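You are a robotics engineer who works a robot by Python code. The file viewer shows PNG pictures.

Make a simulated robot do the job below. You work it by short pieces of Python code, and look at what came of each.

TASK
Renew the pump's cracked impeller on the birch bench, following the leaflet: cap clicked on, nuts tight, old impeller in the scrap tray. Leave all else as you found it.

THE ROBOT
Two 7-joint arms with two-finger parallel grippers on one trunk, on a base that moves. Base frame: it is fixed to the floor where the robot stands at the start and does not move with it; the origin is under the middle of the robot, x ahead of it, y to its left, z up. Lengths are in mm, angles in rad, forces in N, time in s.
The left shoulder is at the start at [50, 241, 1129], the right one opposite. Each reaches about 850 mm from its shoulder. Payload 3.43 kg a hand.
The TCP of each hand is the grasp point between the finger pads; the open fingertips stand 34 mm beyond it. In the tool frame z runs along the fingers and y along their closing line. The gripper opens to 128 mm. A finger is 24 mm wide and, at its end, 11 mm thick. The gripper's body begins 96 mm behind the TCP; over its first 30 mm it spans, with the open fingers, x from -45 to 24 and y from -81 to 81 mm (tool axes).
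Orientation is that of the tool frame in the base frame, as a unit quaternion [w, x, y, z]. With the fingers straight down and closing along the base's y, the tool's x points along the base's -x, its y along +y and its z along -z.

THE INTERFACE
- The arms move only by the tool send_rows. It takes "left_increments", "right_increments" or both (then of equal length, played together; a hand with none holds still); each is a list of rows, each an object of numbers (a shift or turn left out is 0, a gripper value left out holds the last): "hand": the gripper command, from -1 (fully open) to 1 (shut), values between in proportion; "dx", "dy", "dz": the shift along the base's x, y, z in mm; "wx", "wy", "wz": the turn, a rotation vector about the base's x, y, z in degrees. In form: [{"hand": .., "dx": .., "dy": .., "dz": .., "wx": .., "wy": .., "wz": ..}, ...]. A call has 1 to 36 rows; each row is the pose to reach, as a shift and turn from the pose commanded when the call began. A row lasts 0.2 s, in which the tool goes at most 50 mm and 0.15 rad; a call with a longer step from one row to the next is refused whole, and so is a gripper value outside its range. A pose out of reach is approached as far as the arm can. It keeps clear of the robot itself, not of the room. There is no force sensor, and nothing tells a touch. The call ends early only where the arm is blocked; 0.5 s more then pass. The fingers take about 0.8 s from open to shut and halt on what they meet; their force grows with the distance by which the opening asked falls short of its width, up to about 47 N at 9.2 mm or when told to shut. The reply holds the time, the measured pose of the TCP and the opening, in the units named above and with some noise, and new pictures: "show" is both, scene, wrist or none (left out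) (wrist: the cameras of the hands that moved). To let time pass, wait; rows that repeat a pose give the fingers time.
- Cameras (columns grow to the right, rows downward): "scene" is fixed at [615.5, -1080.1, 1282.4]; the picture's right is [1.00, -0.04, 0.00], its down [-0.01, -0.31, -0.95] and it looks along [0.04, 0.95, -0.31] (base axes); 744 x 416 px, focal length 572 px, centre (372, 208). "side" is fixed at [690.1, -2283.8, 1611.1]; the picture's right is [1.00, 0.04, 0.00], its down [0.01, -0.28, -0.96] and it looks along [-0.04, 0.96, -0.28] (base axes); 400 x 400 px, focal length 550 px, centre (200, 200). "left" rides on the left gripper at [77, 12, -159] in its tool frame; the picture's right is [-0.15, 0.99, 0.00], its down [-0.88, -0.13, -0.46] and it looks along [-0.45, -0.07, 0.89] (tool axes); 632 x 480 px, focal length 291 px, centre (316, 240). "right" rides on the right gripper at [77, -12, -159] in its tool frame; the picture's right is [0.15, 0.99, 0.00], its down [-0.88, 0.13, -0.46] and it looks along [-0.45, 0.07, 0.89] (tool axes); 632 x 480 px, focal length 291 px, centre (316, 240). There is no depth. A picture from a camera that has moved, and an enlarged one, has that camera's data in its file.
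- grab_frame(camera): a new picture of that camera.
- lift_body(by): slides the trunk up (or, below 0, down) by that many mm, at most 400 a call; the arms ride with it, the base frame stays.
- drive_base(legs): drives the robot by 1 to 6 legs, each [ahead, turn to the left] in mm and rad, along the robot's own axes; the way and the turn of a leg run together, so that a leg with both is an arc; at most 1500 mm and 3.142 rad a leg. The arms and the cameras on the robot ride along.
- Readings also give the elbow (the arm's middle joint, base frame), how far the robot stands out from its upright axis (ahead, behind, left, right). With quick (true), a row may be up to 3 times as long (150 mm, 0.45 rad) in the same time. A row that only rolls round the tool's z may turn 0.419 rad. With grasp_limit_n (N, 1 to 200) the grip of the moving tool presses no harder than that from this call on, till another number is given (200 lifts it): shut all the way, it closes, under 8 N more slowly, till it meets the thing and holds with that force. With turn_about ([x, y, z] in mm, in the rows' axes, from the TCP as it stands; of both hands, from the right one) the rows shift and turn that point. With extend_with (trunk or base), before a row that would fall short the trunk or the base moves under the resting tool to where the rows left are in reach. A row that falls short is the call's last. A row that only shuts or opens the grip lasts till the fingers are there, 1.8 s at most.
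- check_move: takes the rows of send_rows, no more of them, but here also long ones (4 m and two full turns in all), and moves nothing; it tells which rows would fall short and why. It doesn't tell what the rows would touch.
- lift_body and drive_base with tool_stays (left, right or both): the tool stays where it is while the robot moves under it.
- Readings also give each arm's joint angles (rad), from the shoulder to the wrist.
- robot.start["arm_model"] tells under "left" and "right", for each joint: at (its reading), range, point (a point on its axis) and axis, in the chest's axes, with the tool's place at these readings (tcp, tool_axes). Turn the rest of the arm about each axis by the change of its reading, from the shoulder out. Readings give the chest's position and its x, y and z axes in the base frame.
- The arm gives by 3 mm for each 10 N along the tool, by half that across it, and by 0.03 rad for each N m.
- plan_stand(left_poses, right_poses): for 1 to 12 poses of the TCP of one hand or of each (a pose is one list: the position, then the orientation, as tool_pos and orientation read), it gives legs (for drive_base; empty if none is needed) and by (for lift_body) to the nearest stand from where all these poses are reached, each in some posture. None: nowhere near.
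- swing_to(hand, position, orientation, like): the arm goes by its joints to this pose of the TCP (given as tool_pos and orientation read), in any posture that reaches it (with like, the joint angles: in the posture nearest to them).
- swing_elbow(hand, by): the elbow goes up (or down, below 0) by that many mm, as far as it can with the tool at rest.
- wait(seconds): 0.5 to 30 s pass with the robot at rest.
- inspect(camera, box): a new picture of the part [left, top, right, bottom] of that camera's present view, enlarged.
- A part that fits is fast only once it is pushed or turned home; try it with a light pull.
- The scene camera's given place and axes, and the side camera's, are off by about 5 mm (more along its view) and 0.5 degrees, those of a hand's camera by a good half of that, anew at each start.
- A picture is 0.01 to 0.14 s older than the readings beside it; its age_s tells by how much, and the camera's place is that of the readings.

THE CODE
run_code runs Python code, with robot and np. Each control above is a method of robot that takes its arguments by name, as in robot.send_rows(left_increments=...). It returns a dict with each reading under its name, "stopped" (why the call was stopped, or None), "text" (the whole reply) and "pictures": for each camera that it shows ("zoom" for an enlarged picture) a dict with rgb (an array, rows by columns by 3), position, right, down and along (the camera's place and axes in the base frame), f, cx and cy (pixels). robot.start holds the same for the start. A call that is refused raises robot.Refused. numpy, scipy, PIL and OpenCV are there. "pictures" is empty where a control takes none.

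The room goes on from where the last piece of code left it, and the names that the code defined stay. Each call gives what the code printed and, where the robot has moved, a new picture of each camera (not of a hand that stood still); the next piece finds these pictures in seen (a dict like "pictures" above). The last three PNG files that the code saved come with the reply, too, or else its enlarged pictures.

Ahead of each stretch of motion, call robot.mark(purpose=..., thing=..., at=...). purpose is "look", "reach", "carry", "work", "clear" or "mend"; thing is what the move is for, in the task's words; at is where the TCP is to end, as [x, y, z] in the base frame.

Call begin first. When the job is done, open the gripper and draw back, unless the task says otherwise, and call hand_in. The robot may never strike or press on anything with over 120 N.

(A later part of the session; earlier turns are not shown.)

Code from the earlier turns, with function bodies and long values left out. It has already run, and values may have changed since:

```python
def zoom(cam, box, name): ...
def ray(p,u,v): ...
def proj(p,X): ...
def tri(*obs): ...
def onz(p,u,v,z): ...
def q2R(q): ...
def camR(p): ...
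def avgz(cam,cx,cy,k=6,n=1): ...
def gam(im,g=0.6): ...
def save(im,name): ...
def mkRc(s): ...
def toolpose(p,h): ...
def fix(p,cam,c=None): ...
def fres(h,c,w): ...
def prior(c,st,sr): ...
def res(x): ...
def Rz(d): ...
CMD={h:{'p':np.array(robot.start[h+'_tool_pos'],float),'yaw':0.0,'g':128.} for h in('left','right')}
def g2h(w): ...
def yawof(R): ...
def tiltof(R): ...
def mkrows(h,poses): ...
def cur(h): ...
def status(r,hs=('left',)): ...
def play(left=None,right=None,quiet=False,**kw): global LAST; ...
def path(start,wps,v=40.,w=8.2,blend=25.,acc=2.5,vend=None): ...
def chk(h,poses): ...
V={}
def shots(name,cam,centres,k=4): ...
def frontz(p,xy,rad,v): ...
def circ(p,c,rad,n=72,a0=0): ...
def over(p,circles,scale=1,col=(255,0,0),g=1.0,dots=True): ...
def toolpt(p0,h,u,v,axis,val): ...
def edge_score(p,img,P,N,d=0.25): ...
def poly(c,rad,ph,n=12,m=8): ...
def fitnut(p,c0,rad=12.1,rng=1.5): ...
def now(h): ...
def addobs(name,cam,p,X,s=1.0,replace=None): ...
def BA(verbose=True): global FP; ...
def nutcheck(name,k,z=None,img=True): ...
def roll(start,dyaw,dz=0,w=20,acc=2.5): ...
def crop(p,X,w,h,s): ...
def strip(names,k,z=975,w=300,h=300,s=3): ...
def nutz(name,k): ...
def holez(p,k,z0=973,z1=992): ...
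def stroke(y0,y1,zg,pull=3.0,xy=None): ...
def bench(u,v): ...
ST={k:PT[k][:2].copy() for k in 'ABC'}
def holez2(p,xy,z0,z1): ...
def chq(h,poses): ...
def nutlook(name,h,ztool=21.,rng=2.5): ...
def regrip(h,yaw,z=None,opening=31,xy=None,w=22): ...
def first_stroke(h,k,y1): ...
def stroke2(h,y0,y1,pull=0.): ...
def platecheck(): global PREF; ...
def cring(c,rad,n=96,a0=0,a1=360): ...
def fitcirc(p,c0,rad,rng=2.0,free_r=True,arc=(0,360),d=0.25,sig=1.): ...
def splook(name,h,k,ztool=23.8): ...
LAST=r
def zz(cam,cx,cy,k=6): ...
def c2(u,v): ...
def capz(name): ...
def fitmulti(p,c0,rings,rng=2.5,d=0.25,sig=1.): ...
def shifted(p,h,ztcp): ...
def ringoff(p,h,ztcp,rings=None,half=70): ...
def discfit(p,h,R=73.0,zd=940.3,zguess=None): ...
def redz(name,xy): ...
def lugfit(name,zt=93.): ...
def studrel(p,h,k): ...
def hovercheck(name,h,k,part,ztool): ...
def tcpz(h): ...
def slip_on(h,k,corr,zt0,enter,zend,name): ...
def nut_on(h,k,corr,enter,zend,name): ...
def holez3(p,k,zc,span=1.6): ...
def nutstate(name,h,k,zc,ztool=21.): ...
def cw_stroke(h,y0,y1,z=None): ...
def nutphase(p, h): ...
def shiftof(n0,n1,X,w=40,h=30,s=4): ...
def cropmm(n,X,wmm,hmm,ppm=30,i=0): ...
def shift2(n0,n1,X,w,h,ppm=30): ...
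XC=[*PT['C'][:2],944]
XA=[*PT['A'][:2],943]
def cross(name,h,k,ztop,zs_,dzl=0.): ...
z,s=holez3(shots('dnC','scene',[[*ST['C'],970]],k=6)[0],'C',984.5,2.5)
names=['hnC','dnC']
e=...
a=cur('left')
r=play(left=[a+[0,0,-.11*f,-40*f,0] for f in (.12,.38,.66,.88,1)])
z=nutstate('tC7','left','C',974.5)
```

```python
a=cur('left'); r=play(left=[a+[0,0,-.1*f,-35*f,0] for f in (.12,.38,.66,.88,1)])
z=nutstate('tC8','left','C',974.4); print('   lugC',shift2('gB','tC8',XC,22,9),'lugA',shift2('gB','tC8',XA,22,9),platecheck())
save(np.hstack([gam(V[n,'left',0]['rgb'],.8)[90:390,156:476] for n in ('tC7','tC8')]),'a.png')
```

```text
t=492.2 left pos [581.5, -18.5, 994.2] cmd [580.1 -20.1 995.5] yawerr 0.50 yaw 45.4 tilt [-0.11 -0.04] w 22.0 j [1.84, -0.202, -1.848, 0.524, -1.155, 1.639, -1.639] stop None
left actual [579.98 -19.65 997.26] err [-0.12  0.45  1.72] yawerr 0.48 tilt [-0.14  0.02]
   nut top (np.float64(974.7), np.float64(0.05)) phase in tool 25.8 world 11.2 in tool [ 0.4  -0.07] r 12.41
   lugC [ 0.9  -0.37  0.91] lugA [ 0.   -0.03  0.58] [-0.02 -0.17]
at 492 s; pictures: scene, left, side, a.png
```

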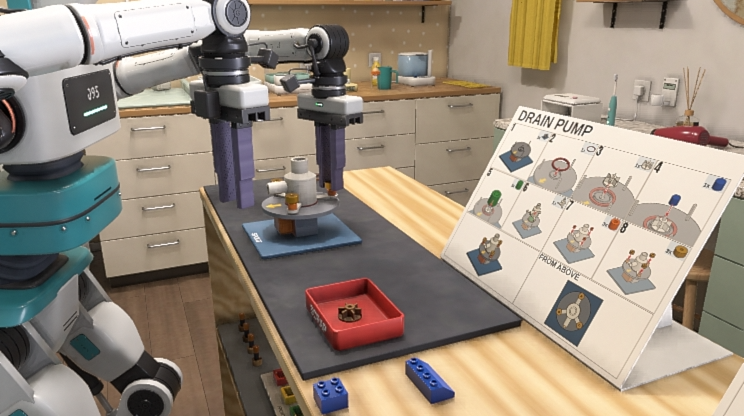

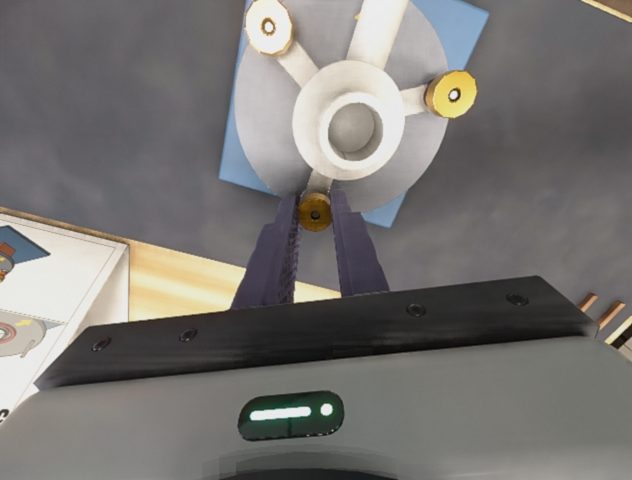

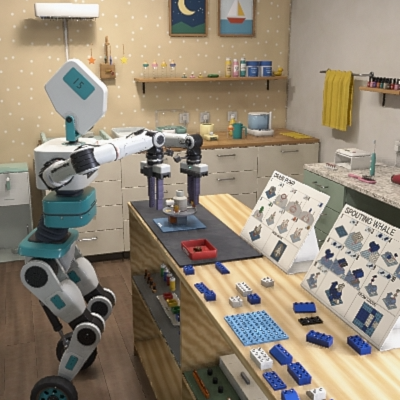

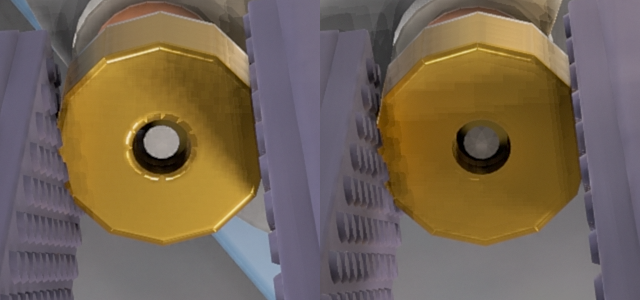

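```python
o_=cur('left'); o_[4]=32
robot.mark(purpose='reach',thing='nut on the near-left stud',at=[473.9,-1.5,996])
rows=[o_]+path(o_,[[o_[0],o_[1],1034,48,32],[548,34,1036,62,33],[490,24,1036,78,33],[473.9,-1.7,1030,83.2,33],[473.9,-1.7,996.0,83.2,33]],v=22,blend=[14,25,20,12],acc=3)
r=play(left=rows)
x,d=nutlook('rB','left')
print([holez3(V['rB','scene',0],k,974.6) for k in 'ABC'])
```

```text
t=495.8 left pos [474.8, -0.6, 996.7] cmd [473.9  -1.7 996. ] yawerr -0.09 yaw 83.2 tilt [0.02 0.32] w 31.8 j [2.011, 0.131, -1.854, 1.36, -1.098, 1.47, -0.552] stop None
left actual [473.8   -1.08 997.82] err [-0.1   0.62  1.82] yawerr 0.00 tilt [0.01 0.24]
nut [473.93  -3.06  17.55  11.98] offset world [ 0.12 -1.98] in tool [ 2.04 -0.37 20.99] phase in tool 24.3
[(np.float64(974.6), np.float64(0.6)), (np.float64(974.75), np.float64(0.61)), (np.float64(974.4), np.float64(0.86))]
at 496 s; pictures: scene, left, side, a.png
```

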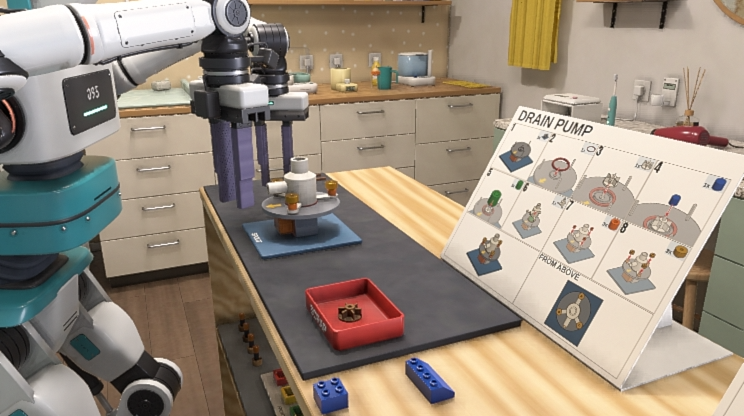

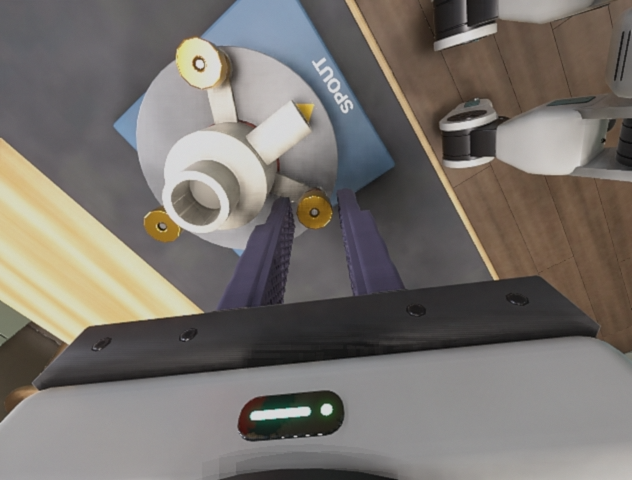

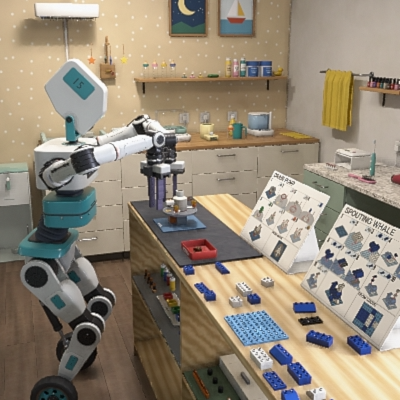

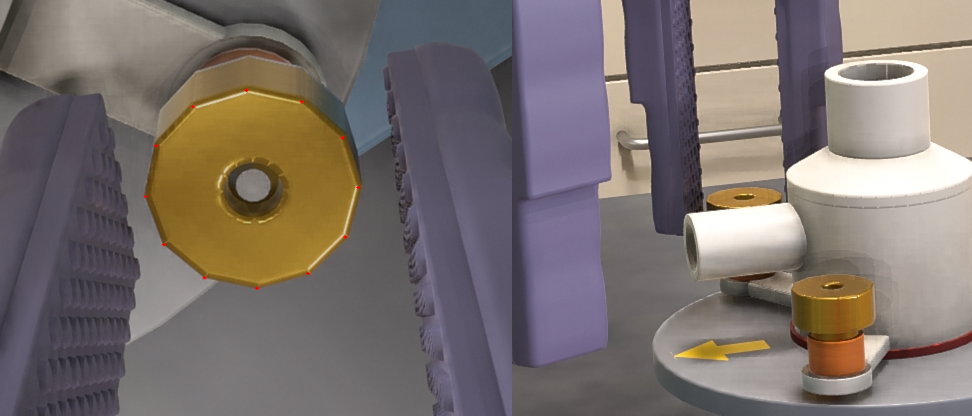

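```python
robot.mark(purpose='work',thing='nut on the near-left stud',at=[474,-2.6,996])
a=cur('left')+[0.1,-1.0,0,0,0]; g=a.copy(); g[4]=0
r=play(left=[a,g]+[g+[0,0,-.1*f,-35*f,0] for f in (.12,.38,.66,.88,1)])
z=nutstate('rB2','left','B',974.6); print('   lugC',shift2('gB','rB2',XC,22,9),'lugA',shift2('gB','rB2',XA,22,9),platecheck())
save(np.hstack([gam(V[n,'left',0]['rgb'],.8)[90:390,156:476] for n in ('rB','rB2')]),'a.png')
```

```text
t=497.9 left pos [475.0, -1.4, 996.4] cmd [474.   -2.7 995.9] yawerr 1.24 yaw 48.2 tilt [0.31 0.14] w 22.3 j [1.974, 0.141, -1.796, 1.361, -1.15, 1.503, -1.119] stop None
left actual [473.82  -1.92 999.22] err [-0.18  0.78  3.32] yawerr 1.28 tilt [0.29 0.14]
   nut top (np.float64(973.0), np.float64(0.49)) phase in tool 25.6 world 13.8 in tool [1.27 0.14] r 12.26
   lugC [ 0.97 -0.27  0.85] lugA [0.   0.   0.58] [-0.07 -0.19]
at 498 s; pictures: scene, left, side, a.png
```

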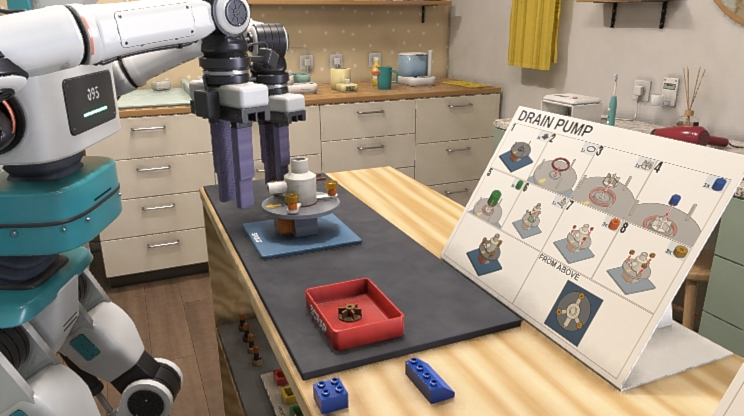

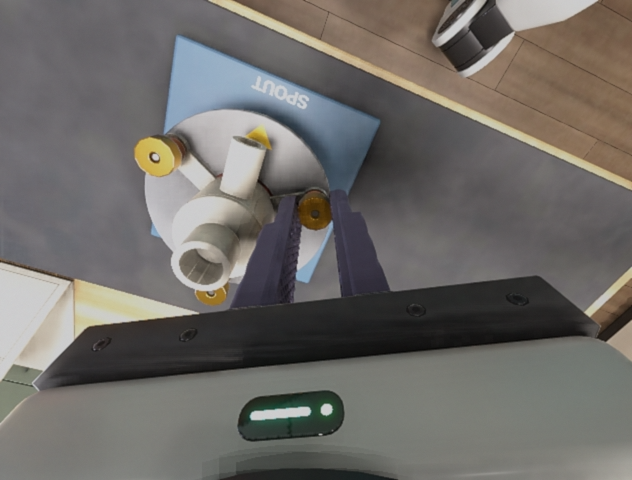

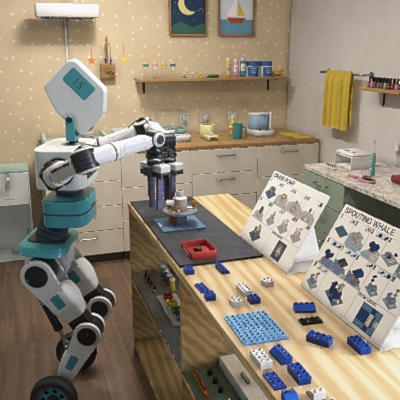

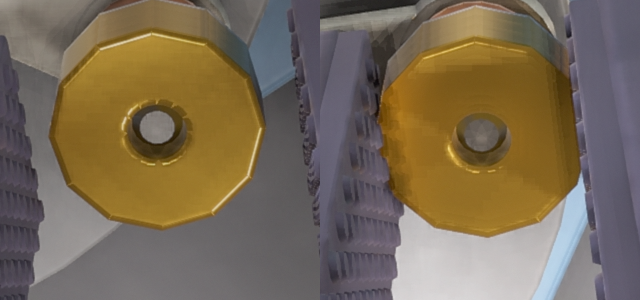

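```python
o_=cur('left'); o_[4]=32; Cx=[580.0,-20.4]
robot.mark(purpose='reach',thing='nut on the far stud',at=[*Cx,996])
rows=[o_]+path(o_,[[o_[0],o_[1],1034,50,32],[492,26,1036,56,33],[550,33,1036,68,33],[*Cx,1030,75.4,33],[*Cx,995.6,75.4,33]],v=22,blend=[14,20,25,12],acc=3)
r=play(left=rows)
x,d=nutlook('rC','left',ztool=21.8)
print([holez3(V['rC','scene',0],k,974.6) for k in 'ABC'])
t,Rt=toolpose(V['rC','left'],'left')
def worldphase(name,k,h='left'):
    t,Rt=now(h); p=shots(name,h,[[*ST[k],974.6]],k=6)[0]; q=fix(p,h); x=fitnut(q,[*ST[k],974.4],rng=3)
    return x[2].round(1),crop(dict(q,rgb=over(q,[([x[0],x[1],974.4],x[3],12,x[2])])),[x[0],x[1],974.4],260,260,1)
ph,im=worldphase('rCB','B'); print('phase of B now',ph); save(im,'b.png')
```

```text
t=501.8 left pos [580.2, -19.1, 995.9] cmd [580.  -20.4 995.6] yawerr -0.03 yaw 75.4 tilt [0.25 0.05] w 32.4 j [1.843, -0.199, -1.841, 0.531, -1.161, 1.639, -1.121] stop None
left actual [580.65 -20.6  996.99] err [ 0.65 -0.2   1.39] yawerr -0.05 tilt [ 0.24 -0.04]
nut [580.35 -21.29   8.89  12.37] offset world [-0.31 -0.69] in tool [ 0.75  0.21 21.8 ] phase in tool 23.5
[(np.float64(974.65), np.float64(0.67)), (np.float64(974.65), np.float64(0.61)), (np.float64(974.55), np.float64(1.09))]
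left actual [580.65 -20.6  996.99] err [ 0.65 -0.2   1.39] yawerr -0.05 tilt [ 0.24 -0.04]
phase of B now 14.4
at 502 s; pictures: scene, left, side, a.png, b.png
```

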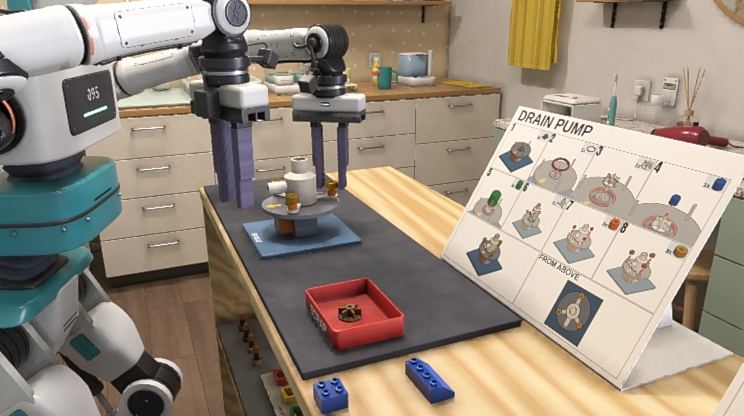

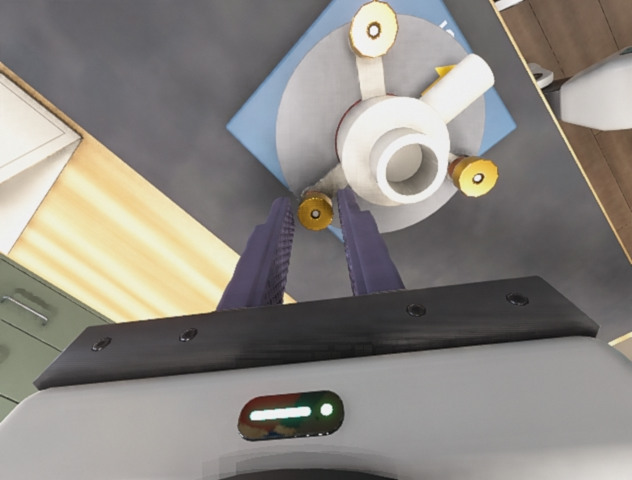

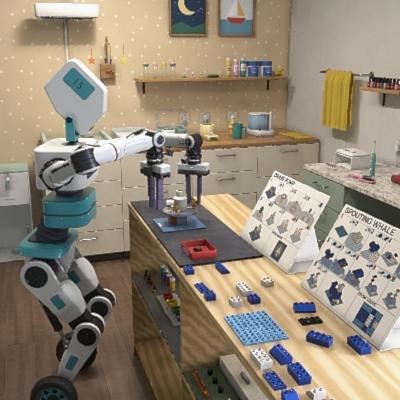

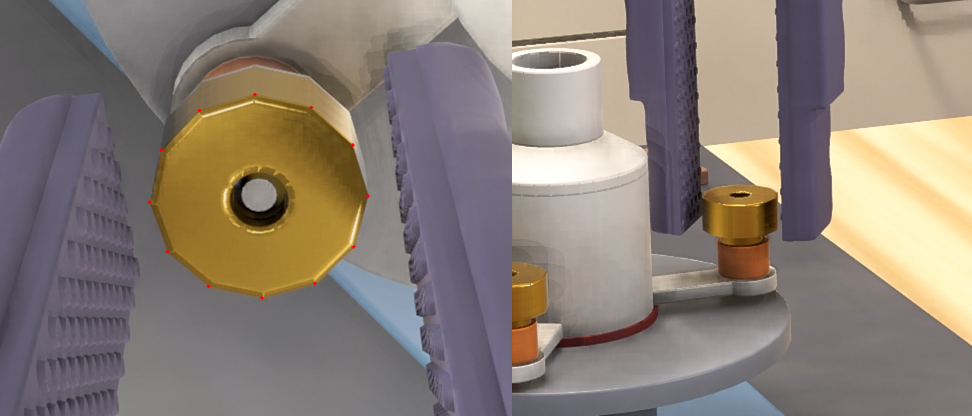

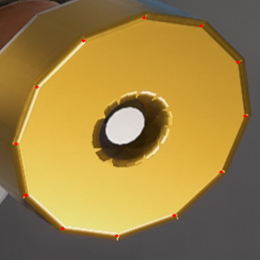

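```python
def lag(h):
    t,Rt=toolpose(robot.grab_frame(camera=h)['pictures'][h],h); y=CMD[h]['yaw']
    return ((yawof(Rt)-y+180)%360-180+(yawof(q2R(LAST[h+'_orientation']))-y+180)%360-180)/2
robot.mark(purpose='work',thing='nut on the far stud',at=[580,-20.4,995.5])
g=cur('left'); g[4]=0
r=play(left=[g]+[g+[0,0,-.06*f,-20*f,0] for f in (.2,.6,.9,1)]); tot=20; names=['rC']
while True:
    n='rC%d'%tot; names.append(n); nutstate(n,'left','C',974.4); L_=lag('left'); print('turned',tot,'lag %.2f'%L_,platecheck())
    if L_>0.95 or tot>=54 or r['stopped']: break
    a=cur('left'); r=play(left=[a+[0,0,-.05*f,-17*f,0] for f in (.25,.7,1)]); tot+=17
save(np.hstack([gam(V[n,'left',0]['rgb'],.8)[90:390,166:466] for n in names]),'a.png')
```

```text
t=503.7 left pos [580.7, -19.3, 996.2] cmd [580.  -20.4 995.5] yawerr 0.29 yaw 55.4 tilt [ 0.05 -0.1 ] w 23.1 j [1.836, -0.201, -1.817, 0.522, -1.185, 1.649, -1.466] stop None
left actual [ 579.91  -20.28 1000.02] err [-0.09  0.12  4.48] yawerr 0.19 tilt [0.07 0.05]
   nut top (np.float64(974.55), np.float64(0.96)) phase in tool 13.7 world 9.1 in tool [1.06 0.22] r 12.27
turned 20 lag 0.24 [-0.04 -0.16]
t=504.7 left pos [580.6, -19.3, 996.1] cmd [580.  -20.4 995.5] yawerr 1.01 yaw 38.4 tilt [ 0.19 -0.18] w 22.2 j [1.831, -0.195, -1.799, 0.529, -1.203, 1.651, -1.742] stop None
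left actual [580.99 -20.02 998.92] err [0.99 0.38 3.43] yawerr 1.09 tilt [ 0.22 -0.06]
   nut top (np.float64(972.8), np.float64(0.0)) phase in tool 23.8 world 2.2 in tool [1.01 0.11] r 12.27
turned 37 lag 1.05 [-0.05 -0.16]
at 505 s; pictures: scene, left, side, a.png
```

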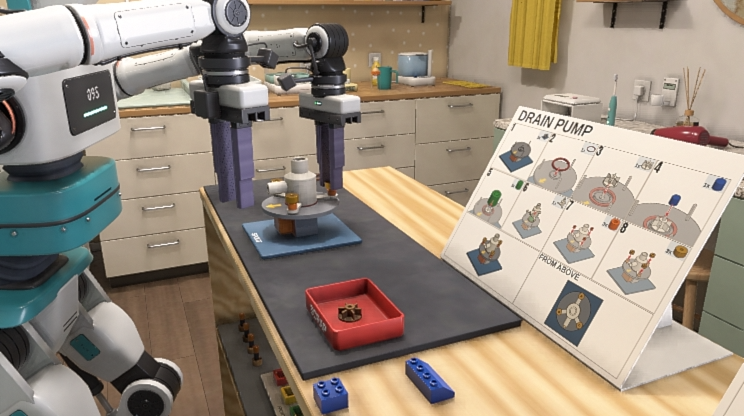

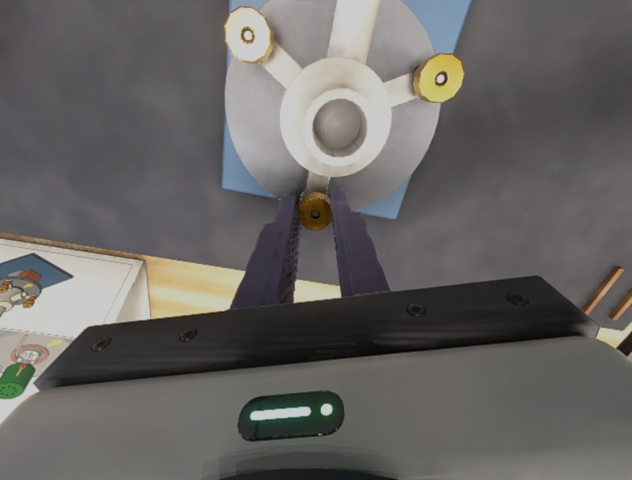

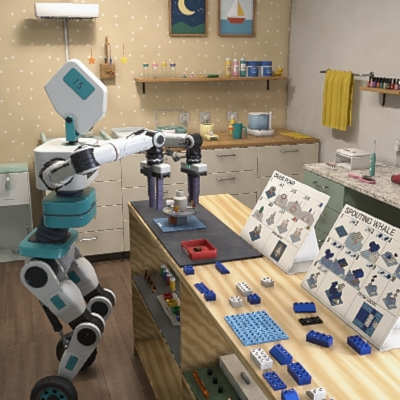

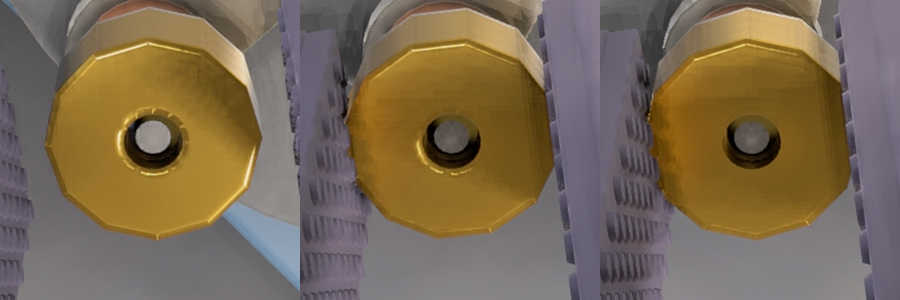

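```python
o_=cur('left'); o_[4]=32; b=cur('right'); Ax=[511.1,-103.0]
robot.mark(purpose='reach',thing='nut on the right stud',at=[*Ax,996])
play(left=[o_],quiet=True)
L=path(o_,[[o_[0],o_[1],1040,36,32],[550,60,1060,28,60],[440,175,1090,10,128]],v=28,blend=[16,40],acc=3)
Rr_=[b]*7+path(b,[[Ax[0]-3,Ax[1]-8,1036,-130.6,33],[*Ax,1022,-130.6,33],[*Ax,996.2,-130.6,33]],v=24,blend=[25,8],acc=3)
print(len(L),len(Rr_))
r=play(left=L,right=Rr_)
x,d=nutlook('rA','right',ztool=21.3)
print([holez3(V['rA','scene',0],k,974.6) for k in 'ABC'])
```

```text
14 19
t=510.1 left pos [440.6, 176.4, 1088.6] cmd [ 440.  175. 1090.] yawerr -0.13 yaw 10.0 tilt [ 0.25 -0.21] w 126.1 j [2.143, 0.663, -1.717, 1.663, -1.105, 1.733, -1.962] stop None
t=510.1 right pos [512.1, -101.9, 996.4] cmd [ 511.1 -103.   996.2] yawerr -0.11 yaw -130.6 tilt [-0.1  -0.05] w 33.2 j [1.958, 0.38, -1.831, 1.4, -1.199, 1.532, 0.103] stop None
right actual [ 510.63 -102.65  995.87] err [-0.47  0.35 -0.33] yawerr -0.09 tilt [-0.06 -0.11]
nut [ 511.71 -101.38   11.74   12.26] offset world [1.08 1.27] in tool [ 1.71 -0.02 21.3 ] phase in tool 22.4
[(np.float64(974.95), np.float64(0.59)), (np.float64(974.0), np.float64(0.0)), (np.float64(974.45), np.float64(0.84))]
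at 510 s; pictures: scene, right, left, side, a.png
```

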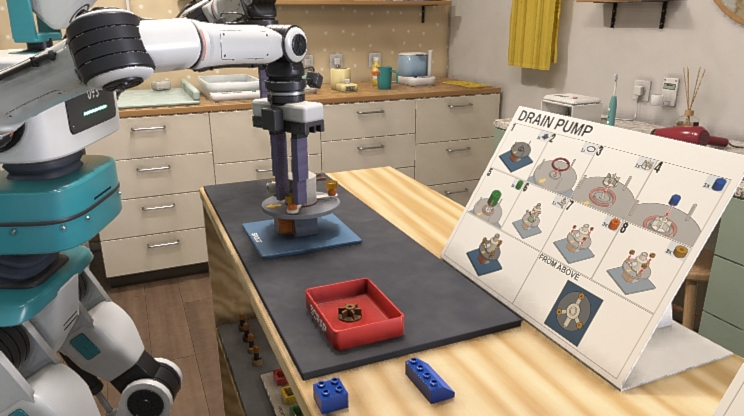

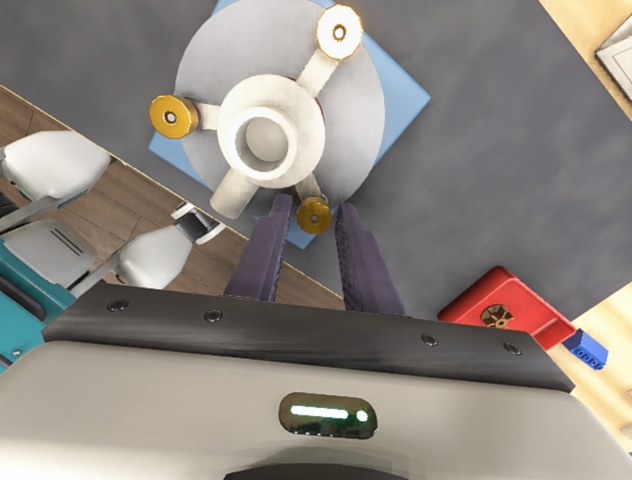

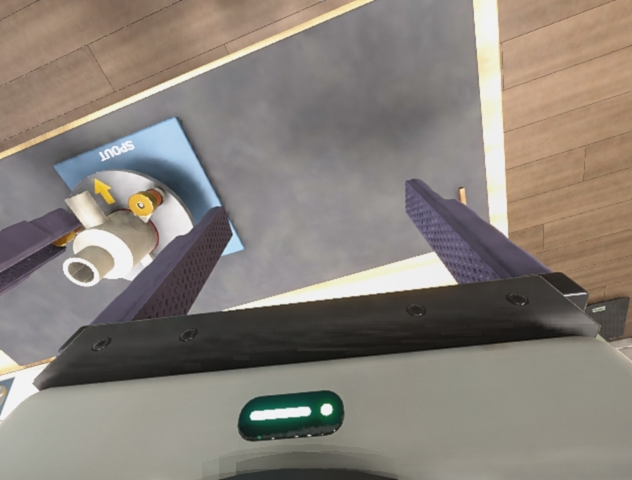

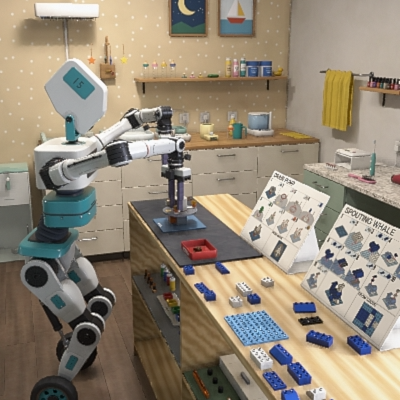

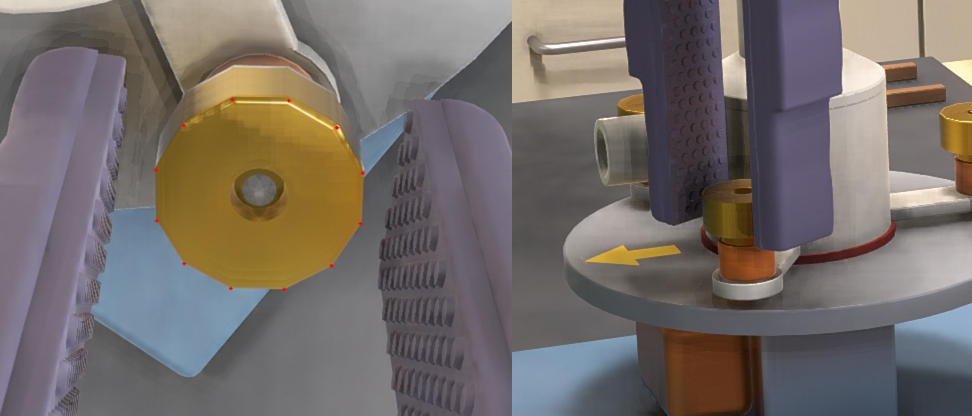

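```python
robot.mark(purpose='work',thing='nut on the right stud',at=[511.7,-102.3,996])
a=cur('right')+[0.6,0.7,0,0,0]; g=a.copy(); g[4]=0
r=play(right=[a,g]+[g+[0,0,-.1*f,-37*f,0] for f in (.12,.38,.66,.88,1)]); tot=37; names=['rA']
while True:
    n='rA%d'%tot; names.append(n); nutstate(n,'right','A',974.5); L_=lag('right'); print('turned',tot,'lag %.2f'%L_,'lugA',shift2('gB',n,XA,22,9),platecheck())
    if L_>0.85 or tot>=71 or r['stopped']: break
    a=cur('right'); r=play(right=[a+[0,0,-.05*f,-17*f,0] for f in (.25,.7,1)]); tot+=17
save(np.hstack([gam(V[n,'right',0]['rgb'],.8)[90:390,166:466] for n in names]),'a.png')
```

```text
t=512.2 right pos [512.7, -102.9, 996.9] cmd [ 511.7 -102.3  996.1] yawerr 0.93 yaw -167.6 tilt [-0.21 -0.14] w 22.1 j [1.988, 0.367, -1.88, 1.389, -1.159, 1.506, 0.716] stop None
right actual [ 510.91 -101.66  996.71] err [-0.79  0.64  0.61] yawerr 0.93 tilt [-0.21 -0.08]
   nut top (np.float64(972.9), np.float64(0.0)) phase in tool 23.6 world 6.0 in tool [ 1.4  -0.29] r 12.38
turned 37 lag 0.93 lugA [-0.1  -0.13  0.63] [-0.06 -0.16]
at 512 s; pictures: scene, right, side, a.png
```

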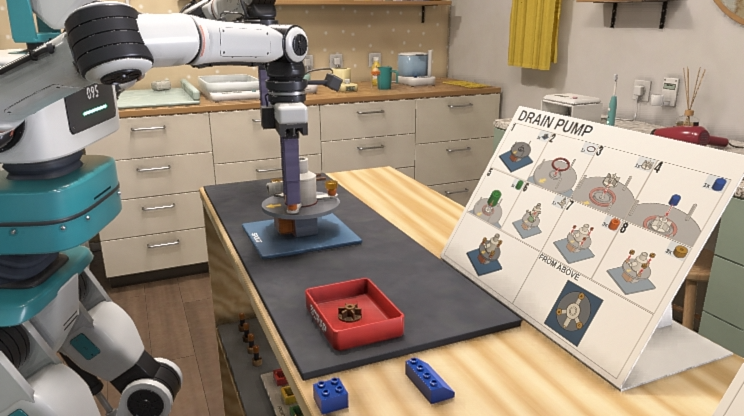

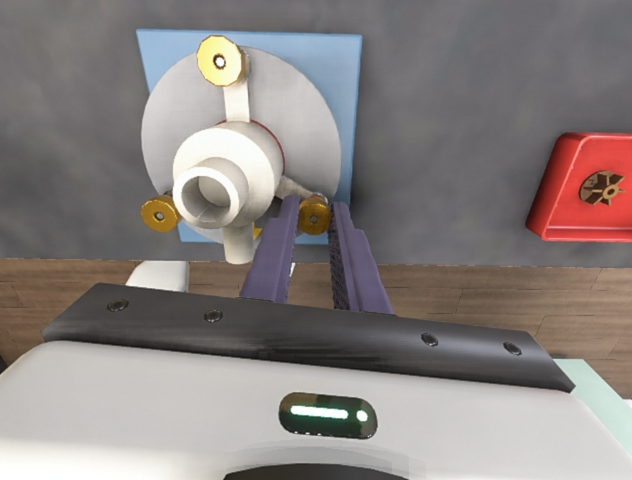

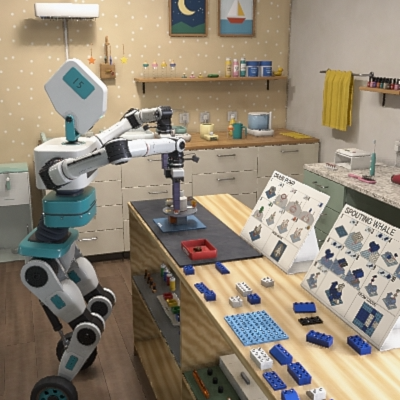

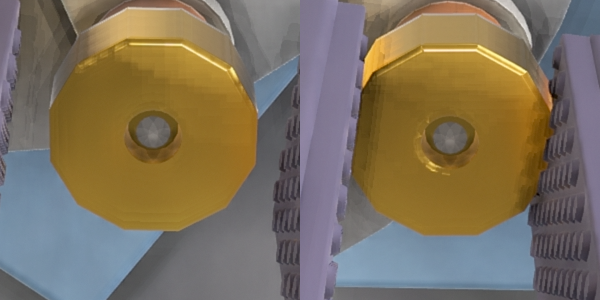

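```python
o_=cur('right'); o_[4]=33
robot.mark(purpose='clear',thing='pump',at=[400,-250,1085])
rows=[o_]+path(o_,[[o_[0],o_[1]-1,1040,-162,33],[480,-160,1065,-135,60],[400,-250,1085,-95,128]],v=26,blend=[16,30],acc=3)
r=play(right=rows)
o=shots('end','scene',[[528,-43,975],[611,-370,890]],k=5)
print('nut tops now',[holez3(V['end','scene',0],k,974.6)[0] for k in 'ABC'],'at the start',[holez3(V['h1b','scene',0],k,974.6)[0] for k in 'ABC'],platecheck())
a=crop(fix(V['h1b','scene',0],'scene'),[525,-43,975],620,480,1.7); b=crop(fix(o[0],'scene'),[525,-43,975],620,480,1.7*V['h1b','scene',0]['f']/o[0]['f'])
save(np.hstack([a,b]),'a.png'); save(o[1]['rgb'],'b.png')
```

```text
t=515.8 right pos [400.7, -250.5, 1083.5] cmd [ 400. -250. 1085.] yawerr -0.11 yaw -95.0 tilt [0.33 0.15] w 125.8 j [2.162, 0.929, -1.684, 1.855, -1.129, 1.808, -0.522] stop None
nut tops now [np.float64(974.65), np.float64(974.45), np.float64(974.45)] at the start [np.float64(974.7), np.float64(974.9), np.float64(974.6)] [-0.06 -0.2 ]
at 516 s; pictures: scene, right, side, a.png, b.png
```

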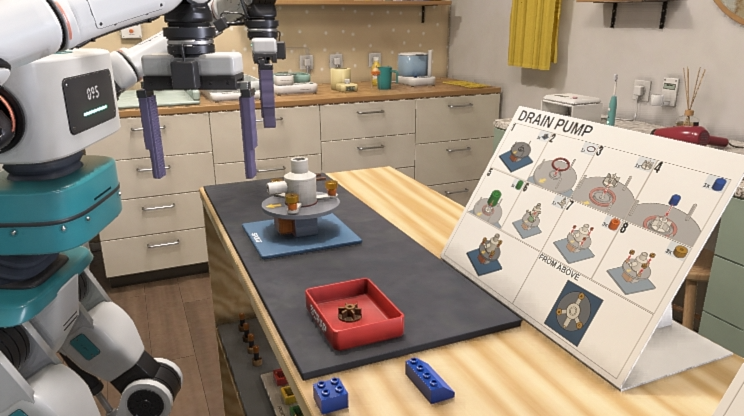

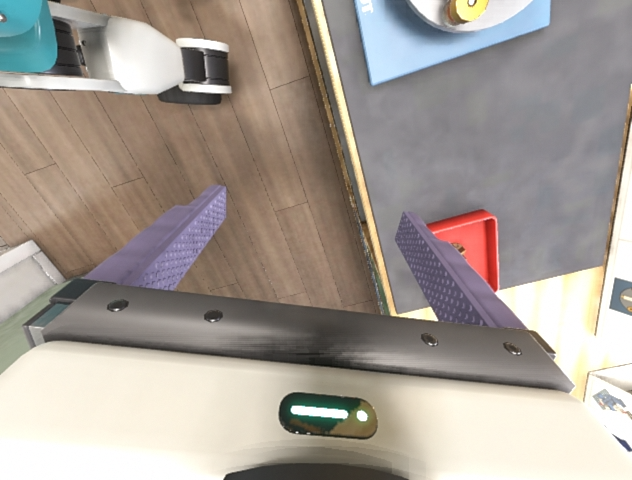

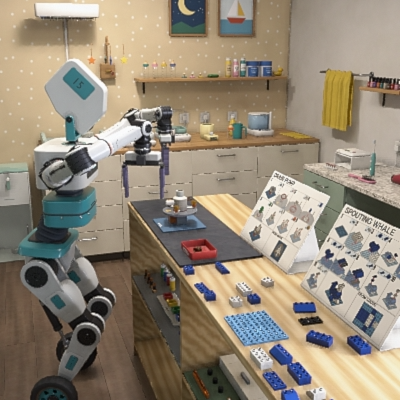

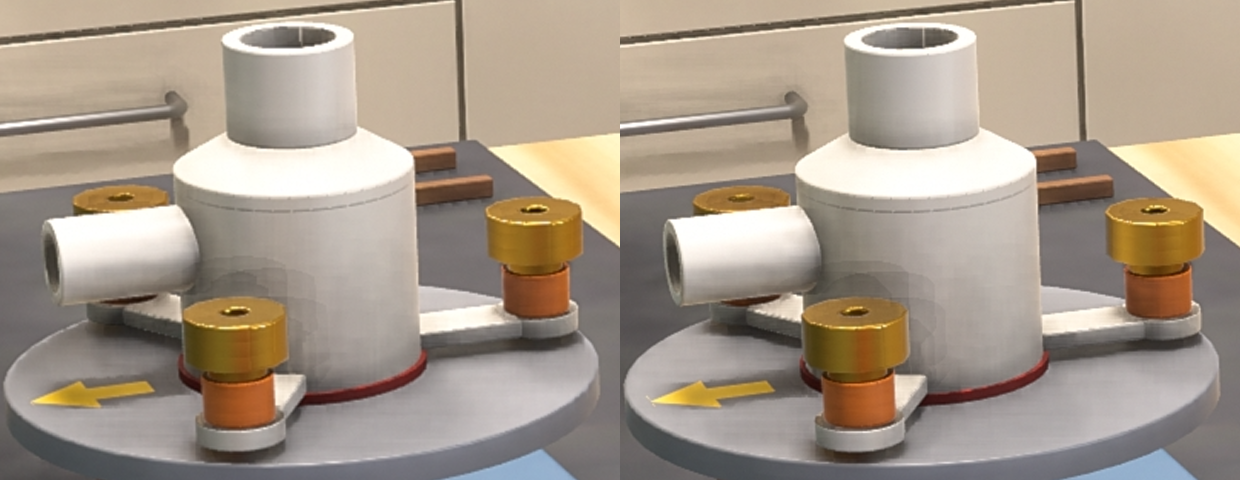

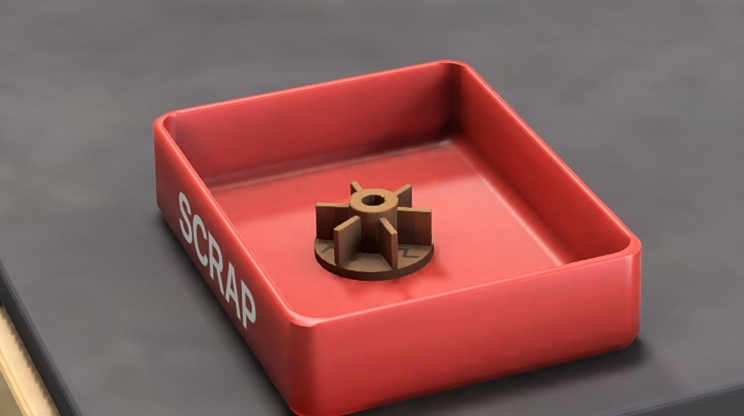

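Request:
hand_in()

```text
Handed in.
```

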